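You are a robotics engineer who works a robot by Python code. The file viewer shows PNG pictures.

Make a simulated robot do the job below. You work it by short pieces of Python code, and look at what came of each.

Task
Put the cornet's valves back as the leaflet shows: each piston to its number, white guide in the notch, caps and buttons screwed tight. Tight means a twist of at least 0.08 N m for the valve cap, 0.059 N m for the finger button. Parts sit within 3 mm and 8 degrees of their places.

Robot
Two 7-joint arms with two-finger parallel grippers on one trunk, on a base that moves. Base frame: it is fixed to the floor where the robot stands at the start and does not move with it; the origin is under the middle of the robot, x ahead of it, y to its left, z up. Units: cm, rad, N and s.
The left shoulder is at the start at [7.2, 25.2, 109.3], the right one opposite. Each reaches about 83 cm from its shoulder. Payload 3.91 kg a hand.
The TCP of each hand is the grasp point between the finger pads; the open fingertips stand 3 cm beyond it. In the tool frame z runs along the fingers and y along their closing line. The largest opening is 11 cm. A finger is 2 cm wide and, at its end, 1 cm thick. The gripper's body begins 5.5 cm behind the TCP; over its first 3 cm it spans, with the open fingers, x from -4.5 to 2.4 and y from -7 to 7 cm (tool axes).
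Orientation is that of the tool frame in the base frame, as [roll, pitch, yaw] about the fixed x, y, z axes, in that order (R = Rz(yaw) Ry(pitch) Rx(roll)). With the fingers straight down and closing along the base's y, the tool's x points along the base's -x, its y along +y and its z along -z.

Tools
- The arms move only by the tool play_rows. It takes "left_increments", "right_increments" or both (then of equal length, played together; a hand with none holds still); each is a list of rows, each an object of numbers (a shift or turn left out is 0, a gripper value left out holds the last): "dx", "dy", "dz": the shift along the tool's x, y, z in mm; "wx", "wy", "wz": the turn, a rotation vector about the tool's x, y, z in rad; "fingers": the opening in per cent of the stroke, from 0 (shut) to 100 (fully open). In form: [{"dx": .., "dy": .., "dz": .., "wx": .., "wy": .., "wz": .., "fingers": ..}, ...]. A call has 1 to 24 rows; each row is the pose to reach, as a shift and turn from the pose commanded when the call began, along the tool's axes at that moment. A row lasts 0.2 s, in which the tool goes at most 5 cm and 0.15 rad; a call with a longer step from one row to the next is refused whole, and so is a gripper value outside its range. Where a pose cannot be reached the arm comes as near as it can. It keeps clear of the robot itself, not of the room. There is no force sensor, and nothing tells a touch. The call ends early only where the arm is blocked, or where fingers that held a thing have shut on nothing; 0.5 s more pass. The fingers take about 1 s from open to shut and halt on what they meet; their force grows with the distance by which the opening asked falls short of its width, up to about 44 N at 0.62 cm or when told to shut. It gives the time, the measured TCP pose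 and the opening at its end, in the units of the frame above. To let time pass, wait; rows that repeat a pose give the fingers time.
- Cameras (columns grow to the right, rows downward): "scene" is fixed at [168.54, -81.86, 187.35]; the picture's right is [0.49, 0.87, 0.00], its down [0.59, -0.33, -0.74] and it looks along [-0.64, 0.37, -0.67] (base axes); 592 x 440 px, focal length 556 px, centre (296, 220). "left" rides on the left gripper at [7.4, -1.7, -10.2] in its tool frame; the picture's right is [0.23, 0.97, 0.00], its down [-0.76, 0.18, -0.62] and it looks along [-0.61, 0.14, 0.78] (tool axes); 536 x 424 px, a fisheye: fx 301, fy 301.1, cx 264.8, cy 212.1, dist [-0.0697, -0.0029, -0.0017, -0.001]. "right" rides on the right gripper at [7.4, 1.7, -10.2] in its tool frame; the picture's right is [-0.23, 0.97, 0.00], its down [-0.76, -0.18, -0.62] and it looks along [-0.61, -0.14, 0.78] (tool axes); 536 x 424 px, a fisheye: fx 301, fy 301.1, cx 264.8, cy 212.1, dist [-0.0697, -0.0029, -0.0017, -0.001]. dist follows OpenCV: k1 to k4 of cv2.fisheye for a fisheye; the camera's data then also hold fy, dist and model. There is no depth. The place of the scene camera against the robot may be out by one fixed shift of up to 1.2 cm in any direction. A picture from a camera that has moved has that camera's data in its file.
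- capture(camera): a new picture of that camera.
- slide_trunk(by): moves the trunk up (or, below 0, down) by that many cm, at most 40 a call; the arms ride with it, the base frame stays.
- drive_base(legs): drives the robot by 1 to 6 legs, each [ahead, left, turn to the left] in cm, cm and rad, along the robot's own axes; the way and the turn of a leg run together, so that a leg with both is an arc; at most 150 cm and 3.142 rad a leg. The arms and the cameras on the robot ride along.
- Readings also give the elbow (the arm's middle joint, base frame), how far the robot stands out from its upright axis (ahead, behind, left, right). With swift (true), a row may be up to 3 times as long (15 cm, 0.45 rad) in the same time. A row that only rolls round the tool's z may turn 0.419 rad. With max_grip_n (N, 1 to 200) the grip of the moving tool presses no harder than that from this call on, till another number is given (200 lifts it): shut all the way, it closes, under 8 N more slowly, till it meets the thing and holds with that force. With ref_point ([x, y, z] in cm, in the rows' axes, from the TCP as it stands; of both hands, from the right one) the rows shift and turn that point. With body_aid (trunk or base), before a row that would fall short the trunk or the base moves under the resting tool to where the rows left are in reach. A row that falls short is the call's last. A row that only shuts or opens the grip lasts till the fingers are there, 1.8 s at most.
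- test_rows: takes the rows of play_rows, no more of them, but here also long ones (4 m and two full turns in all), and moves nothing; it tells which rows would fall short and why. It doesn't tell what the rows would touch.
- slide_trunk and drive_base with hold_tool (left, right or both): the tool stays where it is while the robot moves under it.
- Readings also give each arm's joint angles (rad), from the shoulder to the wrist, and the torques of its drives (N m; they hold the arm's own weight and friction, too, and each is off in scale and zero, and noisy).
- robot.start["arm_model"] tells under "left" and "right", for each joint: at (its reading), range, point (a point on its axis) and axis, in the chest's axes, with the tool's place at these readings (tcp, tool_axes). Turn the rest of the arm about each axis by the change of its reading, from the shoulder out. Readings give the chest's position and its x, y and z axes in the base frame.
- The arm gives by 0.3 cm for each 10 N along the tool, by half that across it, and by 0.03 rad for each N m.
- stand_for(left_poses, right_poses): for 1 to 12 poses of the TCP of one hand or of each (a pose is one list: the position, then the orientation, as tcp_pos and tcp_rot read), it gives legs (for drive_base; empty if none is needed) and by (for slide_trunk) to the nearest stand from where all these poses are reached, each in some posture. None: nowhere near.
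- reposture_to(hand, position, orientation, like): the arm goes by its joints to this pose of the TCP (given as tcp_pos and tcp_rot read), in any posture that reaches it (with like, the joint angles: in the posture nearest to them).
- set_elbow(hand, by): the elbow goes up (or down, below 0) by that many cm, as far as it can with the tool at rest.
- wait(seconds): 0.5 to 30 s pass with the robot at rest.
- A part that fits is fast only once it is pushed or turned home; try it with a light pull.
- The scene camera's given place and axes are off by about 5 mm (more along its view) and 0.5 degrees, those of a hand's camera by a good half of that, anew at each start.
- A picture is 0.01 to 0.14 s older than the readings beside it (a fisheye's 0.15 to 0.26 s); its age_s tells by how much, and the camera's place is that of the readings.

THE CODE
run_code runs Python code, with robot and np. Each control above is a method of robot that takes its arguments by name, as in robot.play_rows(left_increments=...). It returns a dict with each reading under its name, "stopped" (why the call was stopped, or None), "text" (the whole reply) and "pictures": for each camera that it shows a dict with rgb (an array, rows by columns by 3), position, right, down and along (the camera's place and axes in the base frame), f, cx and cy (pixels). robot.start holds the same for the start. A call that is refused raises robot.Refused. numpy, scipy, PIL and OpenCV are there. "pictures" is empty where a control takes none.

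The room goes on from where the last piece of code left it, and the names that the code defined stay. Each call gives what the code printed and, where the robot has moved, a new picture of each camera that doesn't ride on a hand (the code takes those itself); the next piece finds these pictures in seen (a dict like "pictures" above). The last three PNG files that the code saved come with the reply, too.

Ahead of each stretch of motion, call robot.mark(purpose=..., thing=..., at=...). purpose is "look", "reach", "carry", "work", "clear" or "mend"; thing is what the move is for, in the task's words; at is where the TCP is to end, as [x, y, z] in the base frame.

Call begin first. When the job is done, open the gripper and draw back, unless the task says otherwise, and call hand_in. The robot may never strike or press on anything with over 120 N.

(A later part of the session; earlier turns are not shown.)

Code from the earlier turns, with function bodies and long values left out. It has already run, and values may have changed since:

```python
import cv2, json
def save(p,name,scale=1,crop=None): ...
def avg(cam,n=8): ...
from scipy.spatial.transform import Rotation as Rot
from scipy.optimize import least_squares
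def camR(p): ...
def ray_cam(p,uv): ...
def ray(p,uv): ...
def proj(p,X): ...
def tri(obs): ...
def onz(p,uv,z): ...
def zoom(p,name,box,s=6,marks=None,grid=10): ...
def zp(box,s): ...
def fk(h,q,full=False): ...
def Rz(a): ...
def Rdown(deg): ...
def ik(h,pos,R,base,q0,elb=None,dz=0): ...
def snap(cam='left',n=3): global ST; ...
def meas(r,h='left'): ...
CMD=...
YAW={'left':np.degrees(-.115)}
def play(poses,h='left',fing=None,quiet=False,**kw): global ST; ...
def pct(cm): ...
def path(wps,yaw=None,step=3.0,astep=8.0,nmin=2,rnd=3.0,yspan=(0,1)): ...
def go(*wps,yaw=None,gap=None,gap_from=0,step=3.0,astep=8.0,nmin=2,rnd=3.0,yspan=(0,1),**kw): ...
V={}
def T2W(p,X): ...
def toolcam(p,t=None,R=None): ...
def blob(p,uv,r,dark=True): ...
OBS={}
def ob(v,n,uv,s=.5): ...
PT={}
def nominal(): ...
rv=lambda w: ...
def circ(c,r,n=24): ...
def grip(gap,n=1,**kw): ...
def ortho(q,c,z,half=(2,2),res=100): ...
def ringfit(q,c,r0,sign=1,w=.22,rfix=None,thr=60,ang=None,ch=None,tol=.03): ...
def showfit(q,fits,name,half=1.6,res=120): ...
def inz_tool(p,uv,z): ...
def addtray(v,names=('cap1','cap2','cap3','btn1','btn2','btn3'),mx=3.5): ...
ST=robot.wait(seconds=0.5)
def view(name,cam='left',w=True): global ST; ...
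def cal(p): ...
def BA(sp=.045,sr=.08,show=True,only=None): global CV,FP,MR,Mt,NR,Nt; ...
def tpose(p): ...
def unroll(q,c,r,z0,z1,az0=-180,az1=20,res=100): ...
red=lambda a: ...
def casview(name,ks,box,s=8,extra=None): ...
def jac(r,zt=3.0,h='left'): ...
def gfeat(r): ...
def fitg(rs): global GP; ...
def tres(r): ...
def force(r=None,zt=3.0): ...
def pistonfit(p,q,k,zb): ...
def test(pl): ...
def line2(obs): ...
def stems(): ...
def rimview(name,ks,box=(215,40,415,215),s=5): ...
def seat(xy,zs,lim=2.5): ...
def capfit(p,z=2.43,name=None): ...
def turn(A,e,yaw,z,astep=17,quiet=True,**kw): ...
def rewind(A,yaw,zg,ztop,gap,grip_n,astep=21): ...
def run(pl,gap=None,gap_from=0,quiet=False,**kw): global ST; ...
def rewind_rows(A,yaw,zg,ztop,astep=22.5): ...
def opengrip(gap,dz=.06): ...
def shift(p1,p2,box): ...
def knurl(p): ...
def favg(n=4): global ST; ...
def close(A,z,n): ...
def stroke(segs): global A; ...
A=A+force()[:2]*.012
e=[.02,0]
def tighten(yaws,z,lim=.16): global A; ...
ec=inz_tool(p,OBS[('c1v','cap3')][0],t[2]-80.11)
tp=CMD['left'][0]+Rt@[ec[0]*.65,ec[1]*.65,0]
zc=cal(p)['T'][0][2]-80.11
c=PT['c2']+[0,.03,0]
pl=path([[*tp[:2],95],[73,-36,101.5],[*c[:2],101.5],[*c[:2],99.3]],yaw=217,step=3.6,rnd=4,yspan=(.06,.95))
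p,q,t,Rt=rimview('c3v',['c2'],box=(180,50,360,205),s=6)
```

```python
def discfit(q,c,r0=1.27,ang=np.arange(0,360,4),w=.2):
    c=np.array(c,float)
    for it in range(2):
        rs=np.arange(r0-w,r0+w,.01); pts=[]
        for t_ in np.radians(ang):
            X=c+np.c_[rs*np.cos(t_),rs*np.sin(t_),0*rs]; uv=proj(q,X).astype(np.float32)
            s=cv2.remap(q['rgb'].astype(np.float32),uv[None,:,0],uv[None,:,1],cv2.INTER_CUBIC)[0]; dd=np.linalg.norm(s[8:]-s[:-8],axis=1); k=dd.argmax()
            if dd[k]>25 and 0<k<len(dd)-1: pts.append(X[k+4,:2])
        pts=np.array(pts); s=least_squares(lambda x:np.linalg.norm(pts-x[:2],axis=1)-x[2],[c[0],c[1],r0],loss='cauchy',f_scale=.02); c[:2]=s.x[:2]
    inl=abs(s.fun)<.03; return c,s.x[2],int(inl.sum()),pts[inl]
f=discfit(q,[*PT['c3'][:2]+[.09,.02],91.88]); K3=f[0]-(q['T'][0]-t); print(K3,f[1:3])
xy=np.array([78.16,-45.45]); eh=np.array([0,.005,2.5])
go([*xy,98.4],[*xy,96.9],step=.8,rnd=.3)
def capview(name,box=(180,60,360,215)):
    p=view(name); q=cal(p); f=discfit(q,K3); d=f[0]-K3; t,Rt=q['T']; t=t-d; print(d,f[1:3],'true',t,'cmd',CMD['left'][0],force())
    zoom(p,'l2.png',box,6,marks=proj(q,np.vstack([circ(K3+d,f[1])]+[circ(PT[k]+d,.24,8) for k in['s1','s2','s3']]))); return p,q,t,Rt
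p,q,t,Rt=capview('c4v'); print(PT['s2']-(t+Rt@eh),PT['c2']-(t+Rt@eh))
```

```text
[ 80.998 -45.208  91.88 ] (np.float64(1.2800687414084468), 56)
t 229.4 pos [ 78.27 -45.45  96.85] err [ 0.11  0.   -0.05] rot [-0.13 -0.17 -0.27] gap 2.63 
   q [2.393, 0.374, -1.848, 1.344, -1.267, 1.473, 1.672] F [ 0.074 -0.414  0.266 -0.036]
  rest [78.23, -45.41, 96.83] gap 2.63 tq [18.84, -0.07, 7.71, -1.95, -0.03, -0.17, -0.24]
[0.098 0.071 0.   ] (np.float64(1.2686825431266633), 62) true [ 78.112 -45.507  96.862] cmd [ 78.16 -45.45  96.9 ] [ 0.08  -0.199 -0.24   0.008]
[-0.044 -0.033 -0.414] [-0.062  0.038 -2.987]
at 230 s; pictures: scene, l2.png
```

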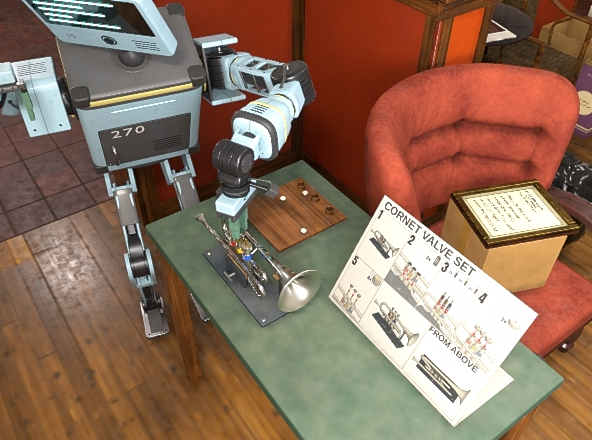

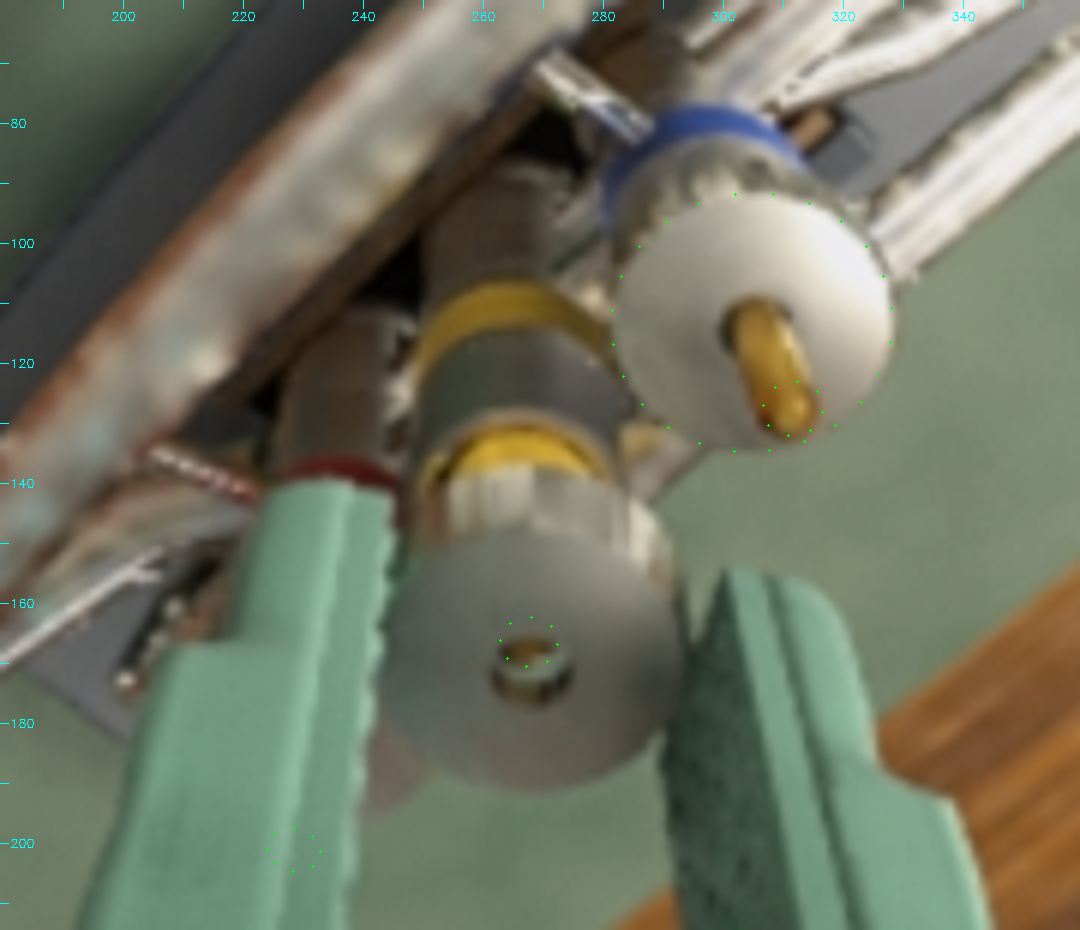

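```python
xy=xy+[-.04,-.01]
go([*xy,96.2],step=.45,quiet=True); F=force(); print(F); assert F[2]<2.5
xy=xy+[-.01,.04]
z=seat(xy,[94.7,94.5,94.35],lim=3.5)
p,q,t,Rt=capview('c5v'); print(PT['c2']-(t+Rt@eh),capfit(p,2.35))
```

```text
[-0.318 -0.176  0.656  0.001]
94.7 [78.08, -45.38, 94.62] [-0.395 -0.344  0.46   0.003]
94.5 [78.07, -45.39, 94.58] [-0.033 -0.058  3.897 -0.019]
  rest [78.07, -45.39, 94.58] gap 2.59 tq [16.93, -0.02, 6.41, -1.45, 0.0, -0.24, -0.21]
[0.029 0.123 0.   ] (np.float64(1.28364508415799), 50) true [ 78.049 -45.513  94.517] cmd [ 78.11 -45.42  94.5 ] [-0.002  0.075  3.925 -0.026]
[ 0.001  0.041 -0.642] [ 0.055 -0.052  1.281]
at 233 s; pictures: scene, l2.png
```

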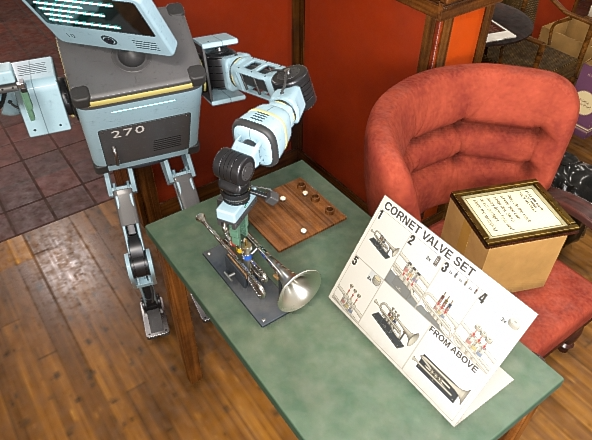

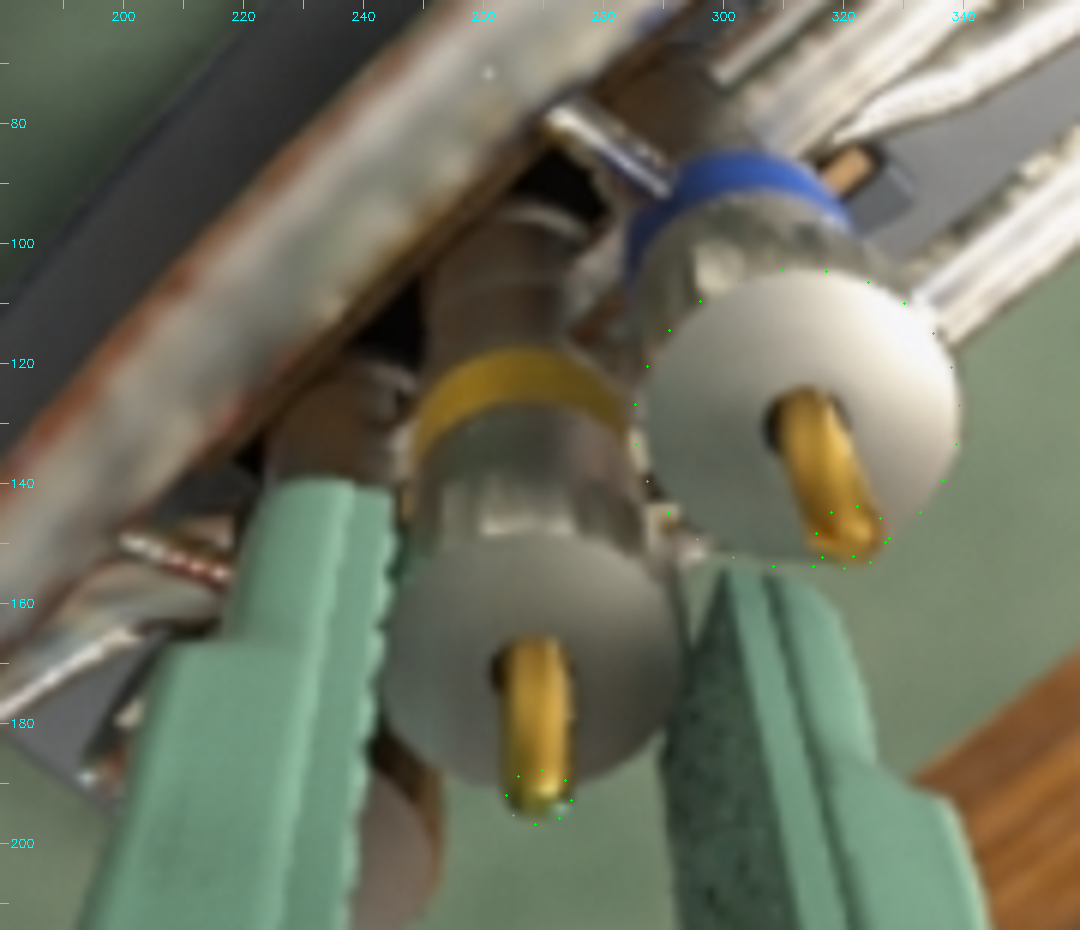

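```python
robot.mark(purpose='work',thing='valve cap',at=[78.06,-45.48,94.4])
e=[.02,0]; A=CMD['left'][0][:2]+(Rdown(217)@[*e,0])[:2]
turn(A,e,154,94.48,astep=16); TOT=63
e=[0,0]
def cycle(hi,lo,zg,zp,gap,n,astep=17):
    global A,TOT
    y0=YAW['left']; P_=np.r_[A,zg]
    rows=[(P_,y0,gap),(P_,y0,gap)]
    run(rows,quiet=True); g=ST['left_finger_gap']; assert g>gap-.25
    k=int(np.ceil((hi-y0)/23)); run([(P_,y) for y in np.linspace(y0,hi,k+1)[1:]]+[(P_,hi),(P_,hi,0)],quiet=True,max_grip_n=n)
    F=force(); print('grip',ST['left_finger_gap'],F,end=' ')
    A=A+F[:2]*.008
    if lo is not None:
        turn(A,e,lo,zp,astep=astep); TOT+=hi-lo; F=force(); A=A+F[:2]*.005
    return F
F=cycle(219,153,94.5,94.42,3.3,15)
go([*A,94.62],nmin=1,quiet=True); print('pull',force())
```

```text
yaw 154 pos [ 78.21 -45.42  94.67] lag [-0.01  0.07 -0.01] gap 2.59 F [-0.379  0.394  4.421  0.074]
grip 2.65 [ 0.11  -0.168 -0.158 -0.027] yaw 153 pos [ 78.13 -45.42  94.43] lag [-0.02 -0.12 -0.33] gap 2.62 F [-1.046 -1.803 -0.328  0.018]
pull [-0.559 -1.359 -4.356 -0.017]
at 239 s; pictures: scene
```

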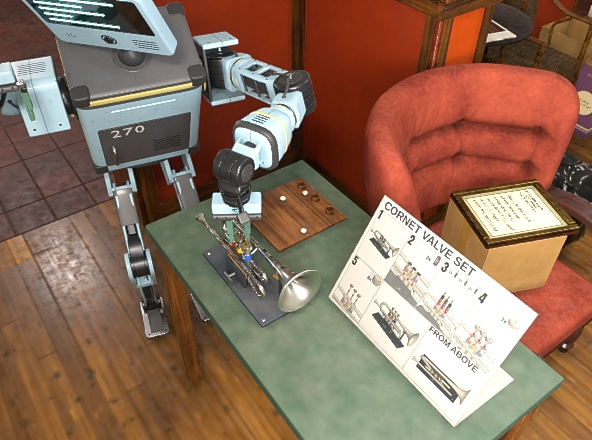

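```python
for i in range(12):
    F=cycle(219.5,152.5,94.4,94.38,3.3,17)
    print('   total',TOT)
    if F[3]>.14 or np.linalg.norm(F[:2])>7: break
p,q,t,Rt=None,None,None,None
p=view('d1'); print(force(),ST['left_joint angles']); zoom(p,'l2.png',(170,70,370,245),5)
```

```text
grip 2.64 [-1.783  1.098 -0.284  0.007] yaw 152.5 pos [ 77.98 -45.47  94.33] lag [-0.07 -0.09 -0.12] gap 2.64 F [0.142 0.116 2.4   0.05 ]
   total 196.0
grip 2.64 [ 0.161 -0.217 -0.046  0.014] yaw 152.5 pos [ 77.93 -45.41  94.33] lag [-0.08 -0.22  0.11] gap 2.62 F [ 2.504 -0.809  0.313  0.062]
   total 263.0
grip 2.6 [ 0.147 -0.285  0.261  0.029] yaw 152.5 pos [ 77.92 -45.4   94.35] lag [0.05 0.17 0.11] gap 2.59 F [ 0.04  -0.396  0.281  0.067]
   total 330.0
grip 2.6 [-2.07   1.244  0.304 -0.037] yaw 152.5 pos [ 78.08 -45.51  94.42] lag [-0.08  0.3  -0.06] gap 2.6 F [-0.134 -0.134 -0.076 -0.009]
   total 397.0
grip 2.64 [ 0.243 -0.129 -0.308 -0.037] yaw 152.5 pos [ 78.06 -45.53  94.33] lag [-0.05  0.09  0.06] gap 2.66 F [-1.477 -1.808 -0.311  0.046]
   total 464.0
grip 2.65 [0.033 0.077 0.189 0.07 ] yaw 152.5 pos [ 78.12 -45.35  94.44] lag [-0.18  0.22 -0.06] gap 2.64 F [-0.831 -0.863 -0.243  0.085]
   total 531.0
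grip 2.6 [-0.077  0.193 -0.013 -0.003] yaw 152.5 pos [ 78.07 -45.33  94.44] lag [ 0.03 -0.02 -0.06] gap 2.6 F [-0.001  0.122 -0.574  0.062]
   total 598.0
grip 2.61 [ 0.175 -0.594  0.005  0.011] yaw 152.5 pos [ 78.1  -45.35  94.45] lag [-0.05 -0.17  0.11] gap 2.59 F [ 0.258 -0.542 -0.692  0.032]
   total 665.0
grip 2.61 [ 0.16  -0.256  0.163  0.023] yaw 152.5 pos [ 78.08 -45.34  94.45] lag [ 0.11 -0.12  0.17] gap 2.61 F [ 0.061 -0.134 -0.379  0.042]
   total 732.0
grip 2.65 [-0.046  0.01  -0.393 -0.028] yaw 152.5 pos [ 78.05 -45.43  94.29] lag [0.21 0.21 0.06] gap 2.63 F [-2.78   0.883 -2.638  0.05 ]
   total 799.0
grip 2.58 [ 0.39  -0.564  0.006  0.022] yaw 152.5 pos [ 78.05 -45.42  94.48] lag [-0.08 -0.09 -0.12] gap 2.58 F [ 0.131 -0.73  -0.272  0.079]
   total 866.0
grip 2.6 [ 0.117 -0.42  -0.516  0.015] yaw 152.5 pos [ 77.93 -45.36  94.33] lag [ 0.11 -0.12  0.23] gap 2.6 F [ 0.232 -0.107  0.294  0.105]
   total 933.0
  rest [77.93, -45.36, 94.33] gap 2.59 tq [19.08, -0.21, 7.95, -1.3, -0.01, -0.28, -0.24]
[-0.093  0.244 -0.178  0.007] [2.306, 0.393, -1.778, 1.367, -1.358, 1.489, 0.581]
at 286 s; pictures: scene, l2.png
```

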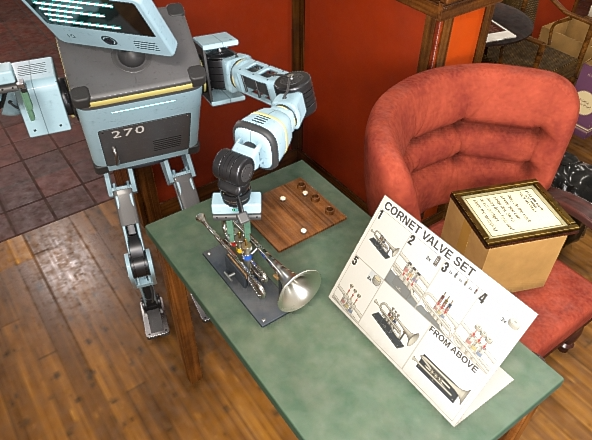

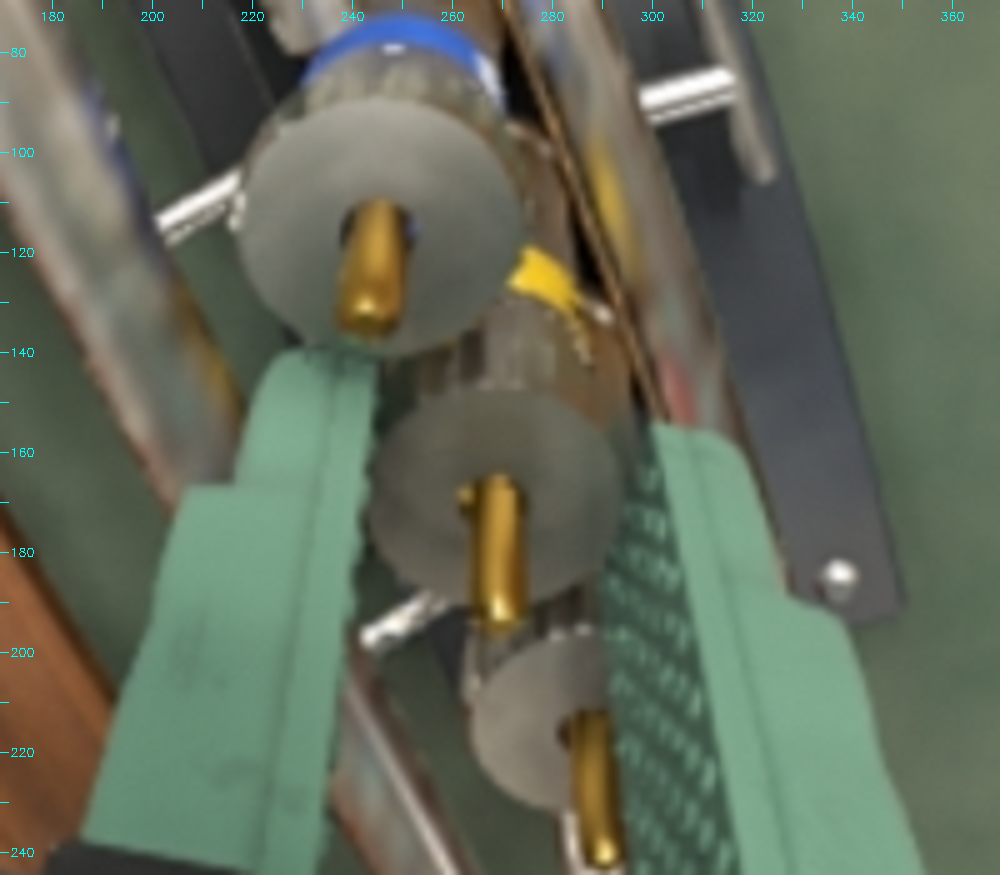

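```python
for i in range(3):
    cycle(219,None,94.38,94.38,3.3,23); print()
    done=tighten([210,201,189,177,165,153],94.38)
    TOT+=219-YAW['left']; print('total',TOT)
    if done: break
print(favg(2))
```

```text
grip 2.61 [ 0.144 -0.396 -0.152  0.081] 
yaw 210 pos [ 77.99 -45.36  94.44] lag [ 0.11 -0.    0.6 ] gap 2.57 F [-0.013 -0.292 -0.252  0.334]
total 942.0
[0.283 0.293]
[1.03  0.192 0.032 0.288]
at 290 s; pictures: scene
```

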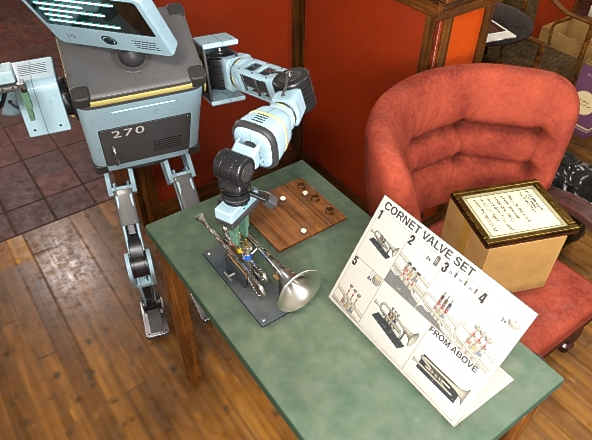

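```python
robot.mark(purpose='clear',thing='valve cap',at=[78.1,-45.4,99])
opengrip(3.3,.05)
c=PT['btn3']; print(c)
robot.mark(purpose='reach',thing='finger button',at=[float(c[0]),float(c[1]),82.3])
pl=path([[*A,101],[73.3,-26.5,98],[*c[:2],90],[*c[:2],83.2]],yaw=240,step=3.6,rnd=3.5,yspan=(.25,.9))
print(len(pl),test(pl))
run(pl,gap=2.7,gap_from=5)
p=view('e1'); q=cal(p); save(p,'l.png',1.5)
def btnfit(q,c): return ringfit(q,c,.76,-1,ang=(np.r_[70:290:4]+YAW['left']+180-10),thr=40)
f=btnfit(q,c); print(f[:3]); t,Rt=q['T']; ec=Rt.T@(f[0]-t); print(ec,t-CMD['left'][0])
zoom(p,'l2.png',(230,125,310,195),10,marks=proj(q,np.r_[circ(f[0],f[1]),circ(f[0]-[0,0,1.25],.8)]))
```

```text
open 3.28 [ 0.06  -0.294 -0.031  0.007]
[ 72.626 -24.146  80.165]
15 every row is in reach
t 294.8 pos [ 72.45 -24.21  82.93] err [-0.176 -0.064 -0.27 ] rot [-0.02  0.19 -0.07] gap 2.69 
   q [2.276, 0.967, -2.028, 1.78, -1.532, 1.248, 1.946] F [ 0.007 -0.224 -0.595  0.006]
  rest [72.45, -24.22, 82.98] gap 2.69 tq [14.69, -1.28, 8.0, -0.29, -0.01, -0.14, -0.22]
(array([ 72.726, -24.049,  80.165]), np.float64(0.7281017776723847), 9)
[0.216 0.09  2.898] [-0.08  -0.042 -0.136]
at 295 s; pictures: scene, l.png, l2.png
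```

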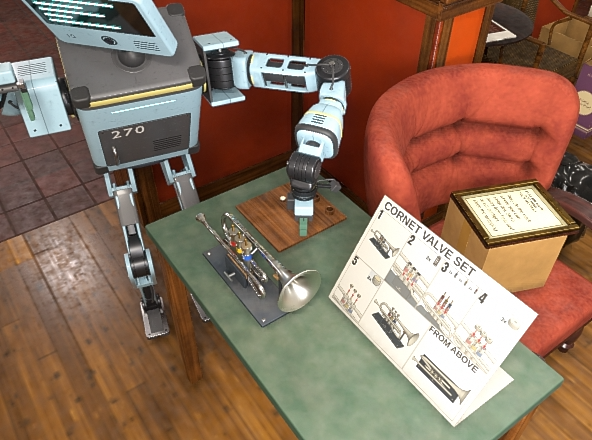

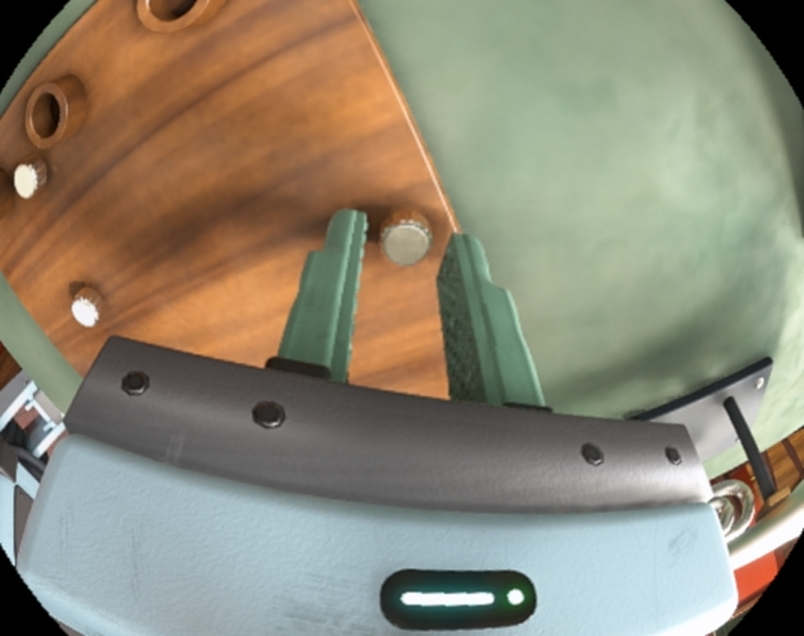

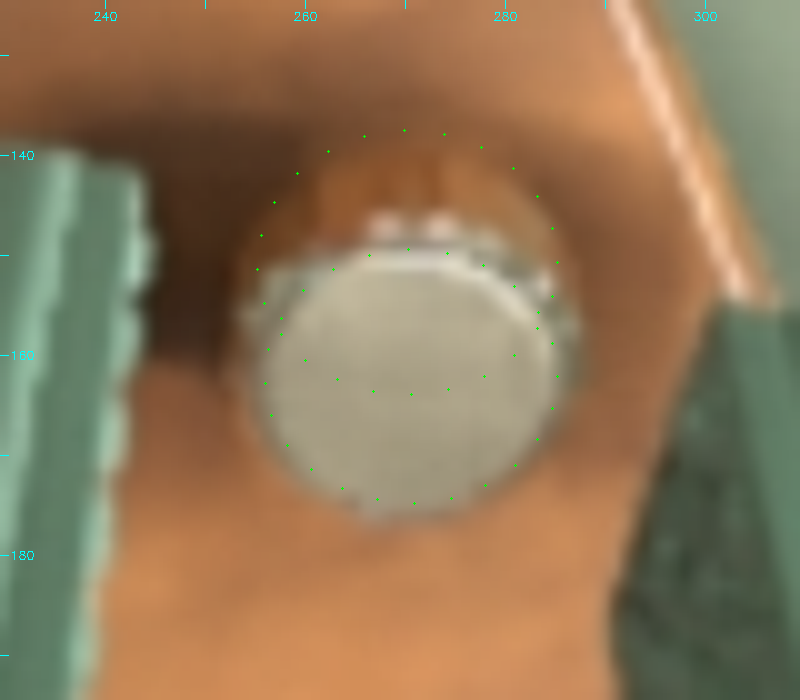

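```python
tp=CMD['left'][0]+Rt@[.11,.06,0]; tp[2]=82.3
run([(tp+[0,0,.35],240,2.7),(tp,240,2.4),(tp,240,0)],max_grip_n=14)
assert 1.4<ST['left_finger_gap']<1.9
p=view('e2',w=False); zc=cal(p)['T'][0][2]-80.16; print(zc)
zoom(p,'l.png',(230,125,310,195),10,marks=proj(toolcam(p),np.r_[circ([0,0,zc],.75),circ([0,0,zc+1.25],.85)]))
c=PT['s1']+[.05,.05,0]
robot.mark(purpose='carry',thing='finger button',at=[float(c[0]),float(c[1]),97])
pl=path([[*tp[:2],95],[74,-37,101.5],[*c[:2],101.5],[*c[:2],99.6]],yaw=272,step=3.4,rnd=4,yspan=(.1,.9))
print(test(pl)); run(pl)
p=view('e3'); q=cal(p)
zoom(p,'l2.png',(225,95,385,195),7,marks=np.r_[proj(q,np.vstack([circ([*PT[k][:2],91.88],1.28) for k in['c1','c2','c3']]+[circ(PT[k],.24,8) for k in['s1','s2','s3']])),proj(toolcam(p),circ([0,0,zc],.75))])
```

```text
t 297.0 pos [ 72.53 -24.09  82.29] err [-0.203 -0.009 -0.01 ] rot [-0.02  0.19 -0.07] gap 1.68 
   q [2.258, 0.962, -2.03, 1.766, -1.539, 1.234, 1.941] F [ 0.555 -0.234 -1.373  0.02 ]
2.111219120523529
every row is in reach
t 300.2 pos [ 74.97 -45.82  99.48] err [-0.143 -0.028 -0.12 ] rot [-0.12  0.2  -0.38] gap 1.7 
   q [2.482, 0.401, -1.868, 1.468, -1.204, 1.473, 2.714] F [-0.168  0.005  0.241  0.056]
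  rest [74.97, -45.8, 99.52] gap 1.7 tq [18.12, 0.39, 7.74, -2.12, 0.02, -0.13, -0.25]
at 301 s; pictures: scene, l.png, l2.png
```

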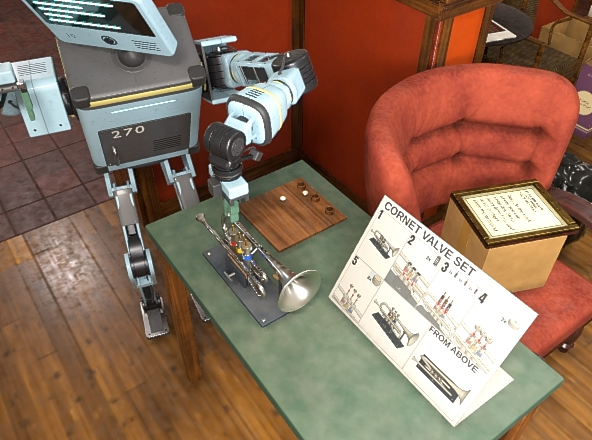

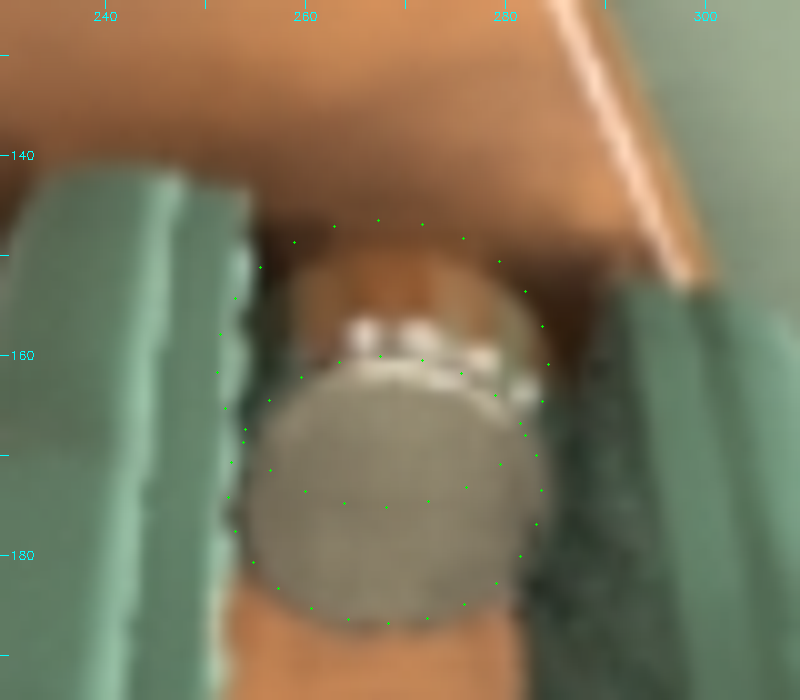

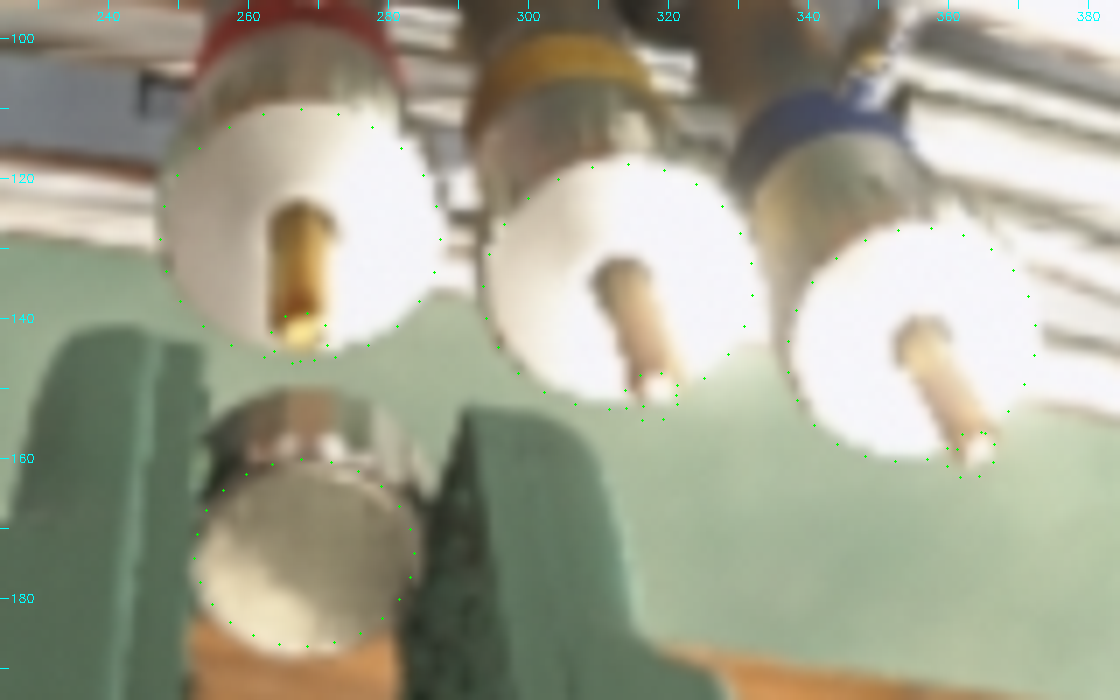

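```python
E3=zp((225,95),7); t,Rt=q['T']
fits=[discfit(q,[*PT[k][:2],91.88]) for k in ['c1','c2','c3']]
for f,k in zip(fits,['c1','c2','c3']): print(f[0]-PT[k],f[1:3])
showfit(q,fits,'l3.png')
for k,uv in dict(s1=(301,328),s2=(657,386),s3=(977,447)).items(): print(k,onz(q,E3(*uv),93.97)-PT[k])
for k in ['e2','e3']: fb=discfit(toolcam(V[k]),[0,0,zc],.76,ang=np.r_[50:290:3],w=.14); print(fb[:3])
print('tip in tool',inz_tool(p,E3(301,328),t[2]-93.97),'t',t,CMD['left'][0],Rt[:,2])
```

```text
[0.045 0.104 0.498] (np.float64(1.2707239913040032), 44)
[0.037 0.097 0.505] (np.float64(1.2769691878718092), 55)
[0.042 0.084 0.512] (np.float64(1.2978006137283877), 57)
s1 [-0.016  0.107  0.026]
s2 [0.003 0.121 0.022]
s3 [0.019 0.099 0.014]
(array([-0.066,  0.043,  2.111]), np.float64(0.7864474086603067), 55)
(array([-0.05 ,  0.048,  2.111]), np.float64(0.787224633034495), 53)
tip in tool [ 0.088 -0.015  5.591] t [ 75.068 -45.803  99.561] [ 75.113 -45.792  99.6  ] [-0.001 -0.004 -1.   ]
at 301 s; pictures: l3.png
```

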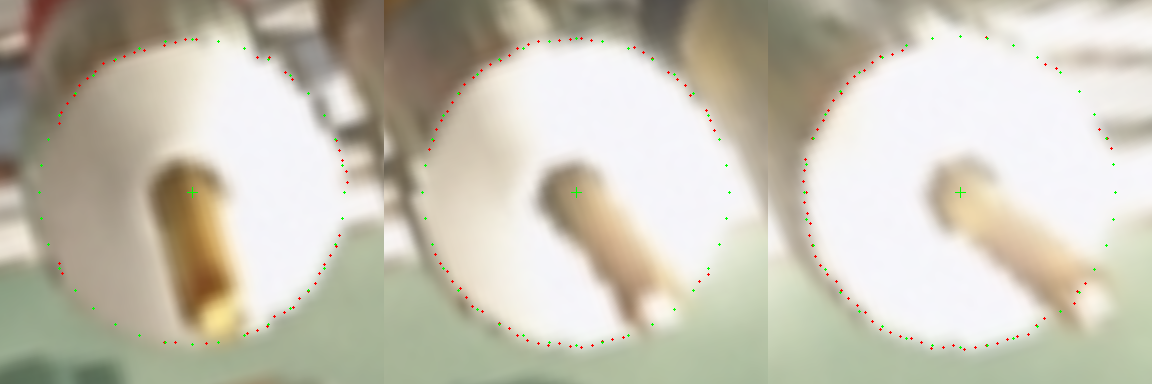

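```python
KD={k:f[0].copy() for k,f in zip(['c1','c2','c3'],fits)}
TIP={k:onz(q,E3(*uv),93.97) for k,uv in dict(s1=(301,328),s2=(657,386),s3=(977,447)).items()}
eb=np.array([-.035,.035,3.3])
def btnview(name,ks,tip,box=(225,105,385,205)):
    p=view(name); q=cal(p); ds=[]
    for k in ks:
        f=discfit(q,KD[k]); print(k,f[0]-KD[k],f[1:3])
        if f[2]>30 and abs(f[1]-1.28)<.04: ds.append(f[0]-KD[k])
    d=np.mean(ds,0) if ds else np.zeros(3); t,Rt=q['T']; t=t-d
    zoom(p,'l2.png',box,7,marks=proj(q,np.vstack([circ(KD[k]+d,1.28) for k in KD]+[circ(TIP[k]+d,.24,8) for k in TIP])))
    o=TIP[tip]-(t+Rt@eb); print('true',t,'cmd',CMD['left'][0],'offset',o,'F',force()); return p,q,o
xy=CMD['left'][0][:2]+[-.05,.11]
go([*xy,99],[*xy,97.65],step=.7,rnd=.3)
p,q,o=btnview('e4',['c2','c3'],'s1')
```

```text
t 301.9 pos [ 74.98 -45.74  97.57] err [-0.083 -0.058 -0.08 ] rot [-0.23  0.08 -0.44] gap 1.7 
   q [2.454, 0.41, -1.881, 1.491, -1.23, 1.44, 2.723] F [-0.005  0.019  0.334 -0.05 ]
  rest [74.98, -45.74, 97.58] gap 1.7 tq [18.11, -0.25, 7.62, -2.04, 0.0, -0.12, -0.24]
c2 [-0.015 -0.117  0.   ] (np.float64(1.2978877221848075), 41)
c3 [-0.016 -0.115  0.   ] (np.float64(1.2949284727488712), 50)
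true [ 75.024 -45.637  97.579] cmd [ 75.063 -45.682  97.65 ] offset [-0.011 -0.052 -0.31 ] F [ 0.295 -0.379 -0.151  0.01 ]
at 302 s; pictures: scene, l2.png
```

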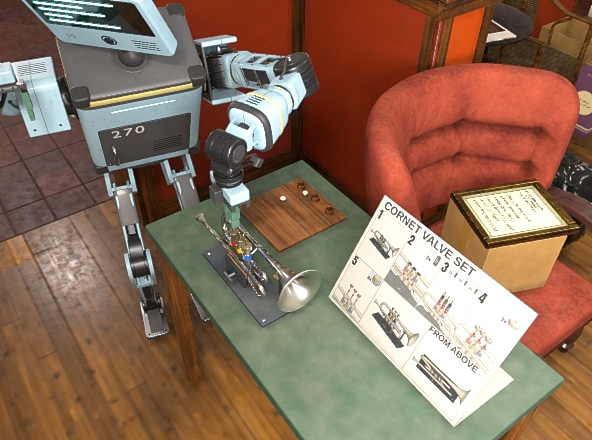

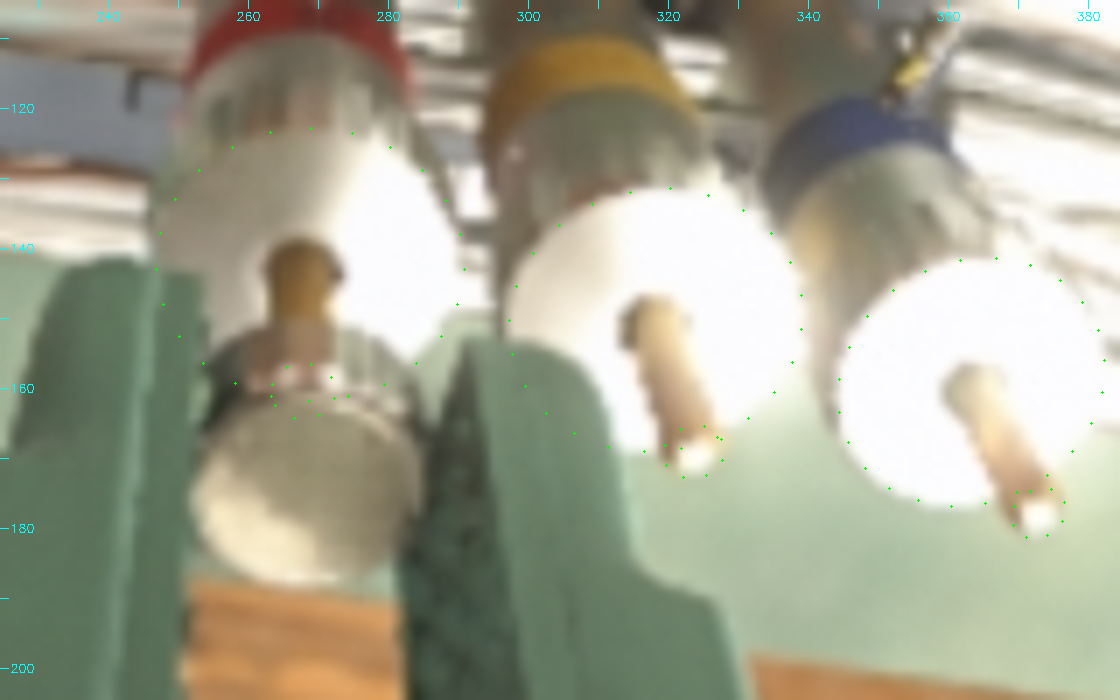

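```python
xy=xy+[-.01,-.045]
z=seat(xy,[97.3,97.1,96.92,96.75,96.6,96.45],lim=3)
p,q,o=btnview('e5',['c2','c3'],'s1'); print(discfit(toolcam(p),[0,0,zc],.76,ang=np.r_[50:290:3],w=.14)[:3])
```

```text
97.3 [75.02, -45.7, 97.21] [-0.253 -0.155 -0.043 -0.043]
97.1 [74.91, -45.64, 96.95] [-0.179 -0.093  0.392 -0.018]
96.92 [74.9, -45.81, 96.9] [ 0.806  0.193  0.168 -0.001]
96.75 [74.9, -45.81, 96.86] [0.462 0.138 1.622 0.016]
96.6 [74.92, -45.77, 96.86] [ 0.274 -0.428  3.693  0.009]
  rest [74.93, -45.76, 96.86] gap 1.7 tq [16.0, 0.14, 6.42, -1.9, -0.06, -0.14, -0.24]
c2 [-0.094 -0.029  0.   ] (np.float64(1.277240842192172), 42)
c3 [-0.082 -0.017  0.   ] (np.float64(1.2926874728405373), 57)
true [ 75.06  -45.718  96.763] cmd [ 75.053 -45.727  96.6  ] offset [-0.055  0.031  0.507] F [-0.045 -0.433  3.9   -0.001]
(array([-0.058,  0.031,  2.111]), np.float64(0.7669511668841098), 47)
at 305 s; pictures: scene, l2.png
```

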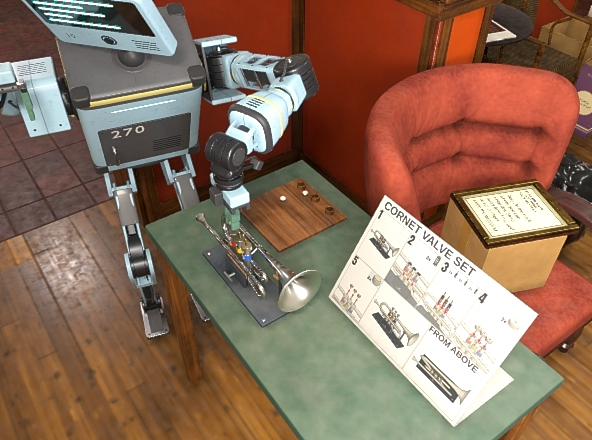

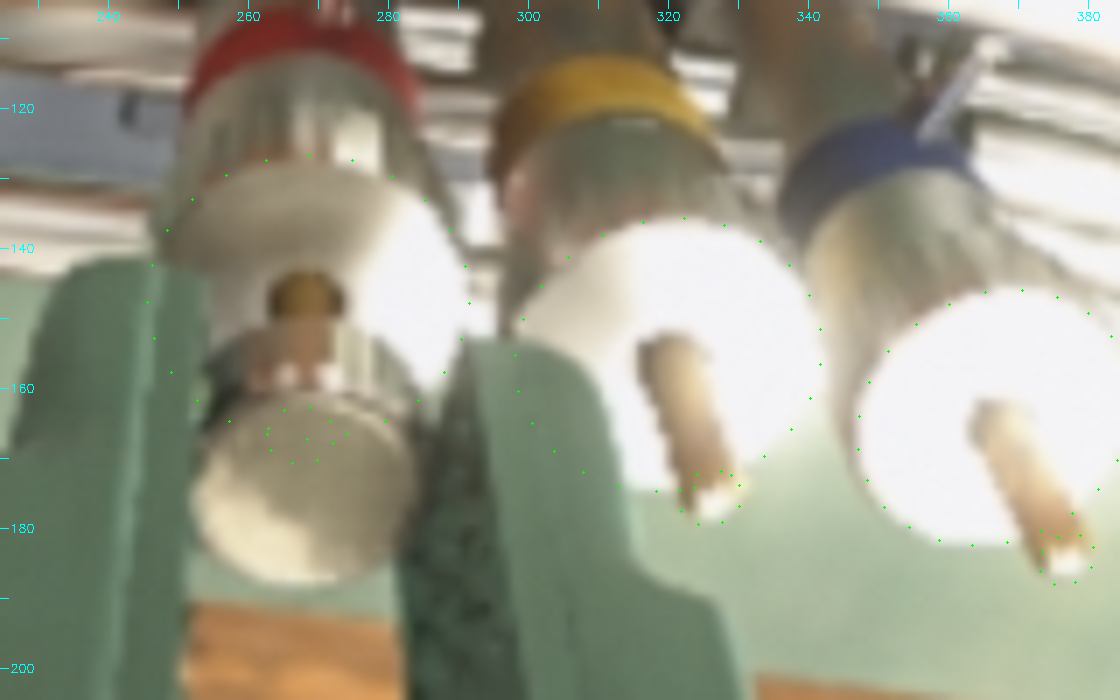

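```python
def turn2(A,e,yaw,z,astep=19,tail=(7,3,1.5),**kw):
    y0=YAW['left']; p0=CMD['left'][0]; ym=yaw+sum(tail)
    if ym>=y0-1: ys=list(y0-(y0-yaw)*np.cumsum(tail)/sum(tail))
    else: n=int(np.ceil((y0-ym)/astep)); ys=list(np.linspace(y0,ym,n+1)[1:])+list(ym-np.cumsum(tail))
    A0=p0[:2]+(Rdown(y0)@[*e,0])[:2]; pl=[]
    for y in ys:
        u=(y0-y)/(y0-yaw); pl.append((np.r_[A0+(np.array(A)-A0)*u-(Rdown(y)@[*e,0])[:2],p0[2]+(z-p0[2])*u],float(y)))
    r=run(pl,quiet=True,**kw); pm,Rm=meas(r)
    print('yaw',yaw,'pos',pm,'lag',np.degrees(Rot.from_matrix(Rm@CMD['left'][1].T).as_rotvec()).round(2),'gap',r['left_finger_gap'],'F',force()); return force()
robot.mark(purpose='work',thing='finger button',at=[75.06,-45.8,96.6])
e=[-.03,.0]; A=CMD['left'][0][:2]+(Rdown(272)@[*e,0])[:2]; print(A)
for yw,z in [(160,96.6),(-48,96.56)]:
    F=turn2(A,e,yw,z); assert abs(F[3])<.15 and np.linalg.norm(F[:2])<6
    A=A+F[:2]*.008
go([*CMD['left'][0][:2],96.88],nmin=1,quiet=True); print('pull',ST['left_tcp_pos'],force())
p=view('e6',w=False); zoom(p,'l2.png',(200,100,360,250),6)
```

```text
[ 75.054 -45.757]
yaw 160 pos [ 74.96 -45.79  96.82] lag [-0.01 -0.3   0.23] gap 1.7 F [1.414 0.069 3.709 0.047]
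yaw -48 pos [ 74.89 -45.65  96.72] lag [-0.03 -0.31  0.01] gap 1.7 F [ 1.588 -0.251  3.894  0.042]
pull [74.94, -45.64, 96.88] [ 0.671 -0.361 -1.581  0.017]
at 311 s; pictures: scene, l2.png
```

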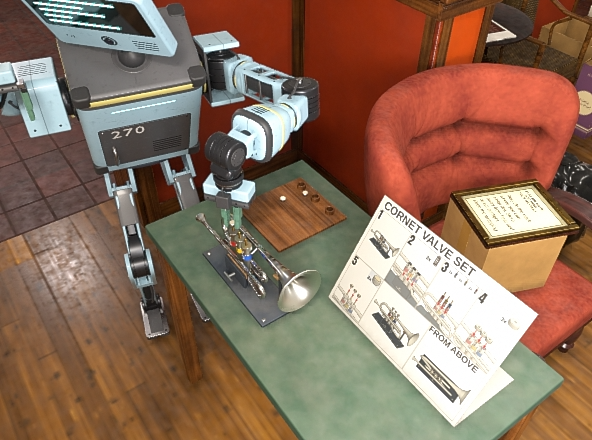

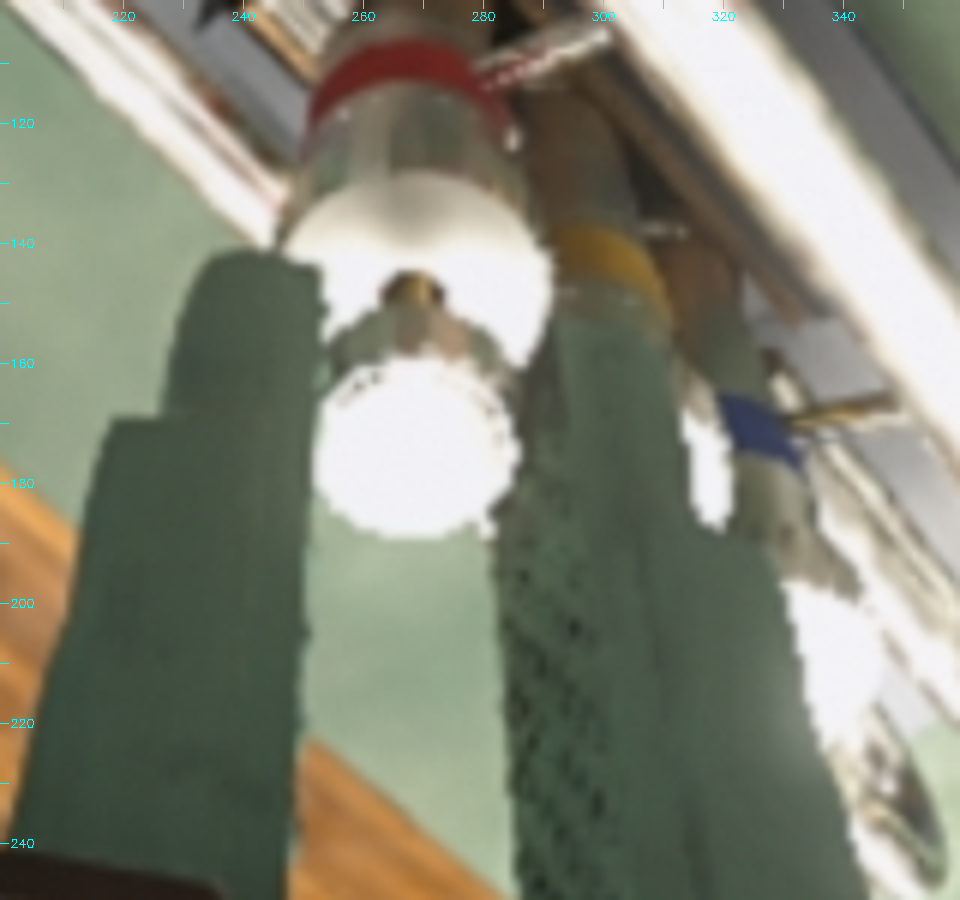

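```python
def bcycle(hi,zg,n,gap=2.35):
    global A
    y0=YAW['left']; P_=np.r_[A,zg]
    run([(P_,y0,gap),(P_,y0,gap)],quiet=True); assert ST['left_finger_gap']>gap-.25
    k=int(np.ceil((hi-y0)/23)); run([(P_,y) for y in np.linspace(y0,hi,k+1)[1:]]+[(P_,hi),(P_,hi,0)],quiet=True,max_grip_n=n)
    F=force(); print('grip',ST['left_finger_gap'],F); assert 1.4<ST['left_finger_gap']<1.9
    A=A+F[:2]*.008
def bturn(yaws,z,lim=.115):
    global A,TOT
    for yw in yaws:
        TOT+=YAW['left']-yw; F=turn2(A,[0,0],yw,z)
        if F[3]>lim or np.linalg.norm(F[:2])>7: return True
        A=A+F[:2]*.006
    return False
TOT=320
go([*A,96.72],nmin=1,quiet=True)
for i in range(2):
    bcycle(272,96.68,18)
    done=bturn([165,58,-48] if i==0 else [192,112,32,-48],96.6); print(TOT)
    if done: break
print(favg(2))
p=view('e7',w=False); zoom(p,'l2.png',(190,80,370,250),6)
```

```text
grip 1.7 [ 0.383 -0.14   0.143 -0.027]
yaw 165 pos [ 75.09 -45.79  96.56] lag [ 0.05 -0.37 -0.3 ] gap 1.7 F [ 0.545 -0.759  2.841  0.014]
yaw 58 pos [ 75.14 -45.75  96.57] lag [-0.21 -0.11 -0.1 ] gap 1.7 F [ 0.919  0.382 -0.103 -0.015]
yaw -48 pos [ 75.11 -45.84  96.54] lag [ 0.22 -0.08 -0.11] gap 1.7 F [ 1.261  0.961 -0.099  0.022]
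640.0
grip 1.68 [ 0.235 -0.39  -0.019  0.059]
yaw 192 pos [ 75.04 -45.69  96.64] lag [ 0.03  0.01 -0.08] gap 1.68 F [ 0.755  0.42  -0.25  -0.005]
yaw 112 pos [ 74.99 -45.73  96.63] lag [ 0.19 -0.02  0.1 ] gap 1.68 F [ 0.624 -0.224  0.719  0.058]
yaw 32 pos [ 75.   -45.74  96.63] lag [-0.08 -0.05 -0.05] gap 1.68 F [ 0.25  -0.557 -0.206  0.024]
yaw -48 pos [ 75.01 -45.69  96.61] lag [-0.06  0.07 -0.05] gap 1.68 F [-0.3   -0.236  0.032  0.02 ]
960.0
[-0.045  0.001]
[ 0.074 -0.198 -0.008 -0.022]
at 334 s; pictures: scene, l2.png
```

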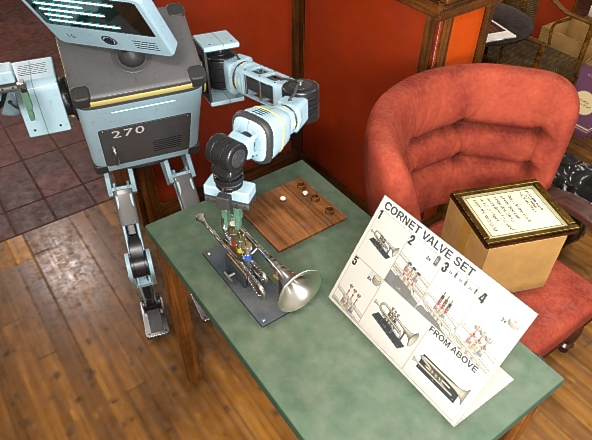

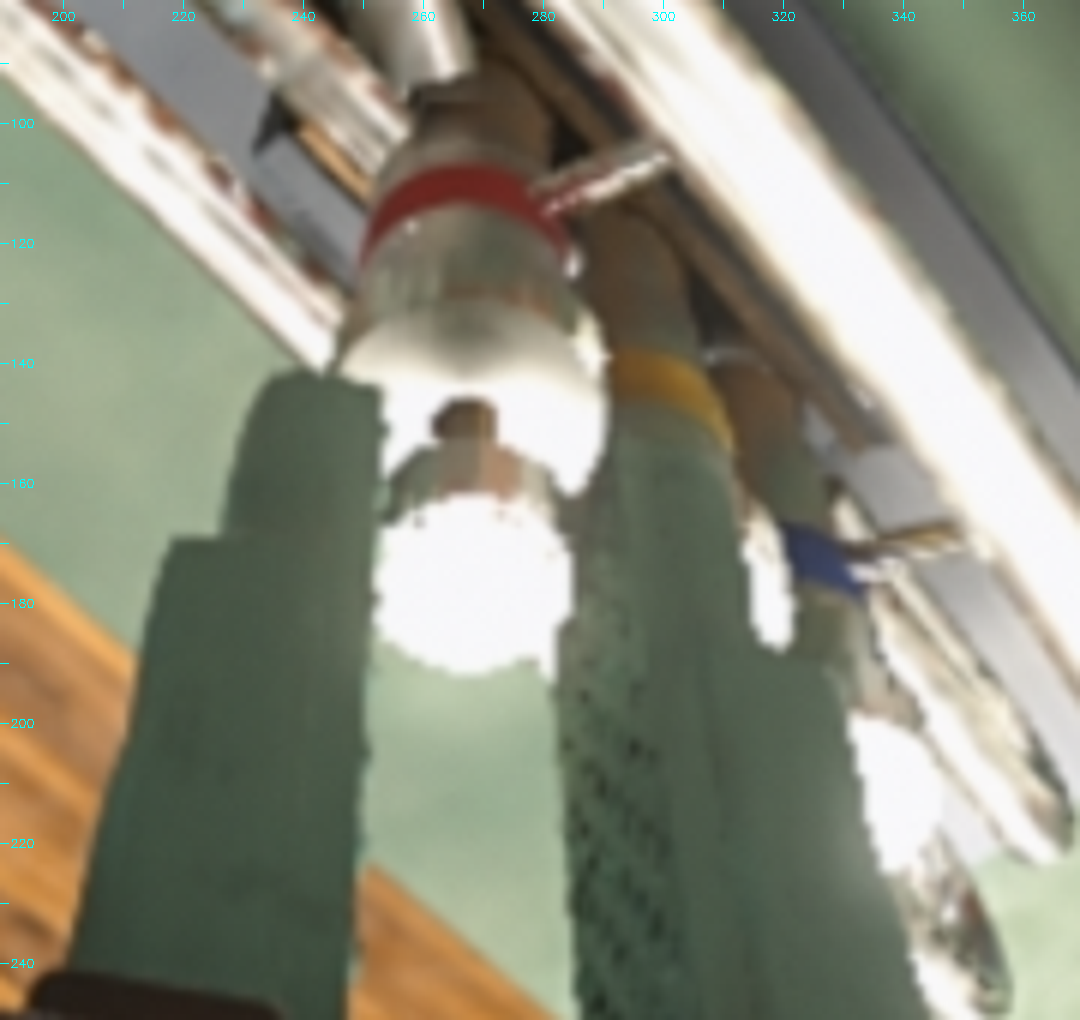

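```python
P_=np.r_[A,96.62]
run([(P_,-48,2.4)]*2,quiet=True); p1=view('f1')
run([(P_,y) for y in np.linspace(-48,132,9)[1:]],quiet=True); p2=view('f2')
obs=[]
for p in (p1,p2):
    tc=toolcam(p); fb=discfit(tc,[0,0,1.9],.77,ang=np.r_[50:290:3],w=.2); print(fb[:3]); obs.append((cal(p),proj(tc,fb[0])))
    for k in KD:
        try: f=discfit(cal(p),[*PT[k][:2],91.88]); print(k,f[0]-PT[k],f[1:3])
        except Exception: pass
print(tri(obs))
zoom(p1,'l.png',(190,80,370,250),6);zoom(p2,'l2.png',(150,50,330,220),6)
```

```text
rest [75.01, -45.68, 96.61] gap 2.6 tq [18.21, 0.08, 8.15, -0.38, -0.01, -0.16, -0.19]
  rest [75.1, -45.85, 96.65] gap 2.6 tq [17.95, 0.4, 8.27, -1.14, -0.01, -0.18, -0.26]
(array([-0.042, -0.007,  1.9  ]), np.float64(0.8202440525409797), 55)
c1 [0.036 0.039 0.498] (np.float64(1.2887311995591666), 47)
c2 [0.078 0.067 0.505] (np.float64(1.3283909529832718), 14)
c3 [0.312 0.001 0.512] (np.float64(2.640130681796256), 4)
(array([ 0.051, -0.069,  1.9  ]), np.float64(0.7468695257103449), 75)
c1 [ 0.016 -0.015  0.498] (np.float64(1.2544664982704863), 35)
c2 [-0.004 -0.011  0.505] (np.float64(1.2719481849208327), 72)
c3 [ 0.015 -0.016  0.512] (np.float64(1.2713844950474456), 86)
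(array([ 75.126, -45.8  ,  94.629]), [0.03, 0.03])
at 338 s; pictures: scene, l.png, l2.png
```

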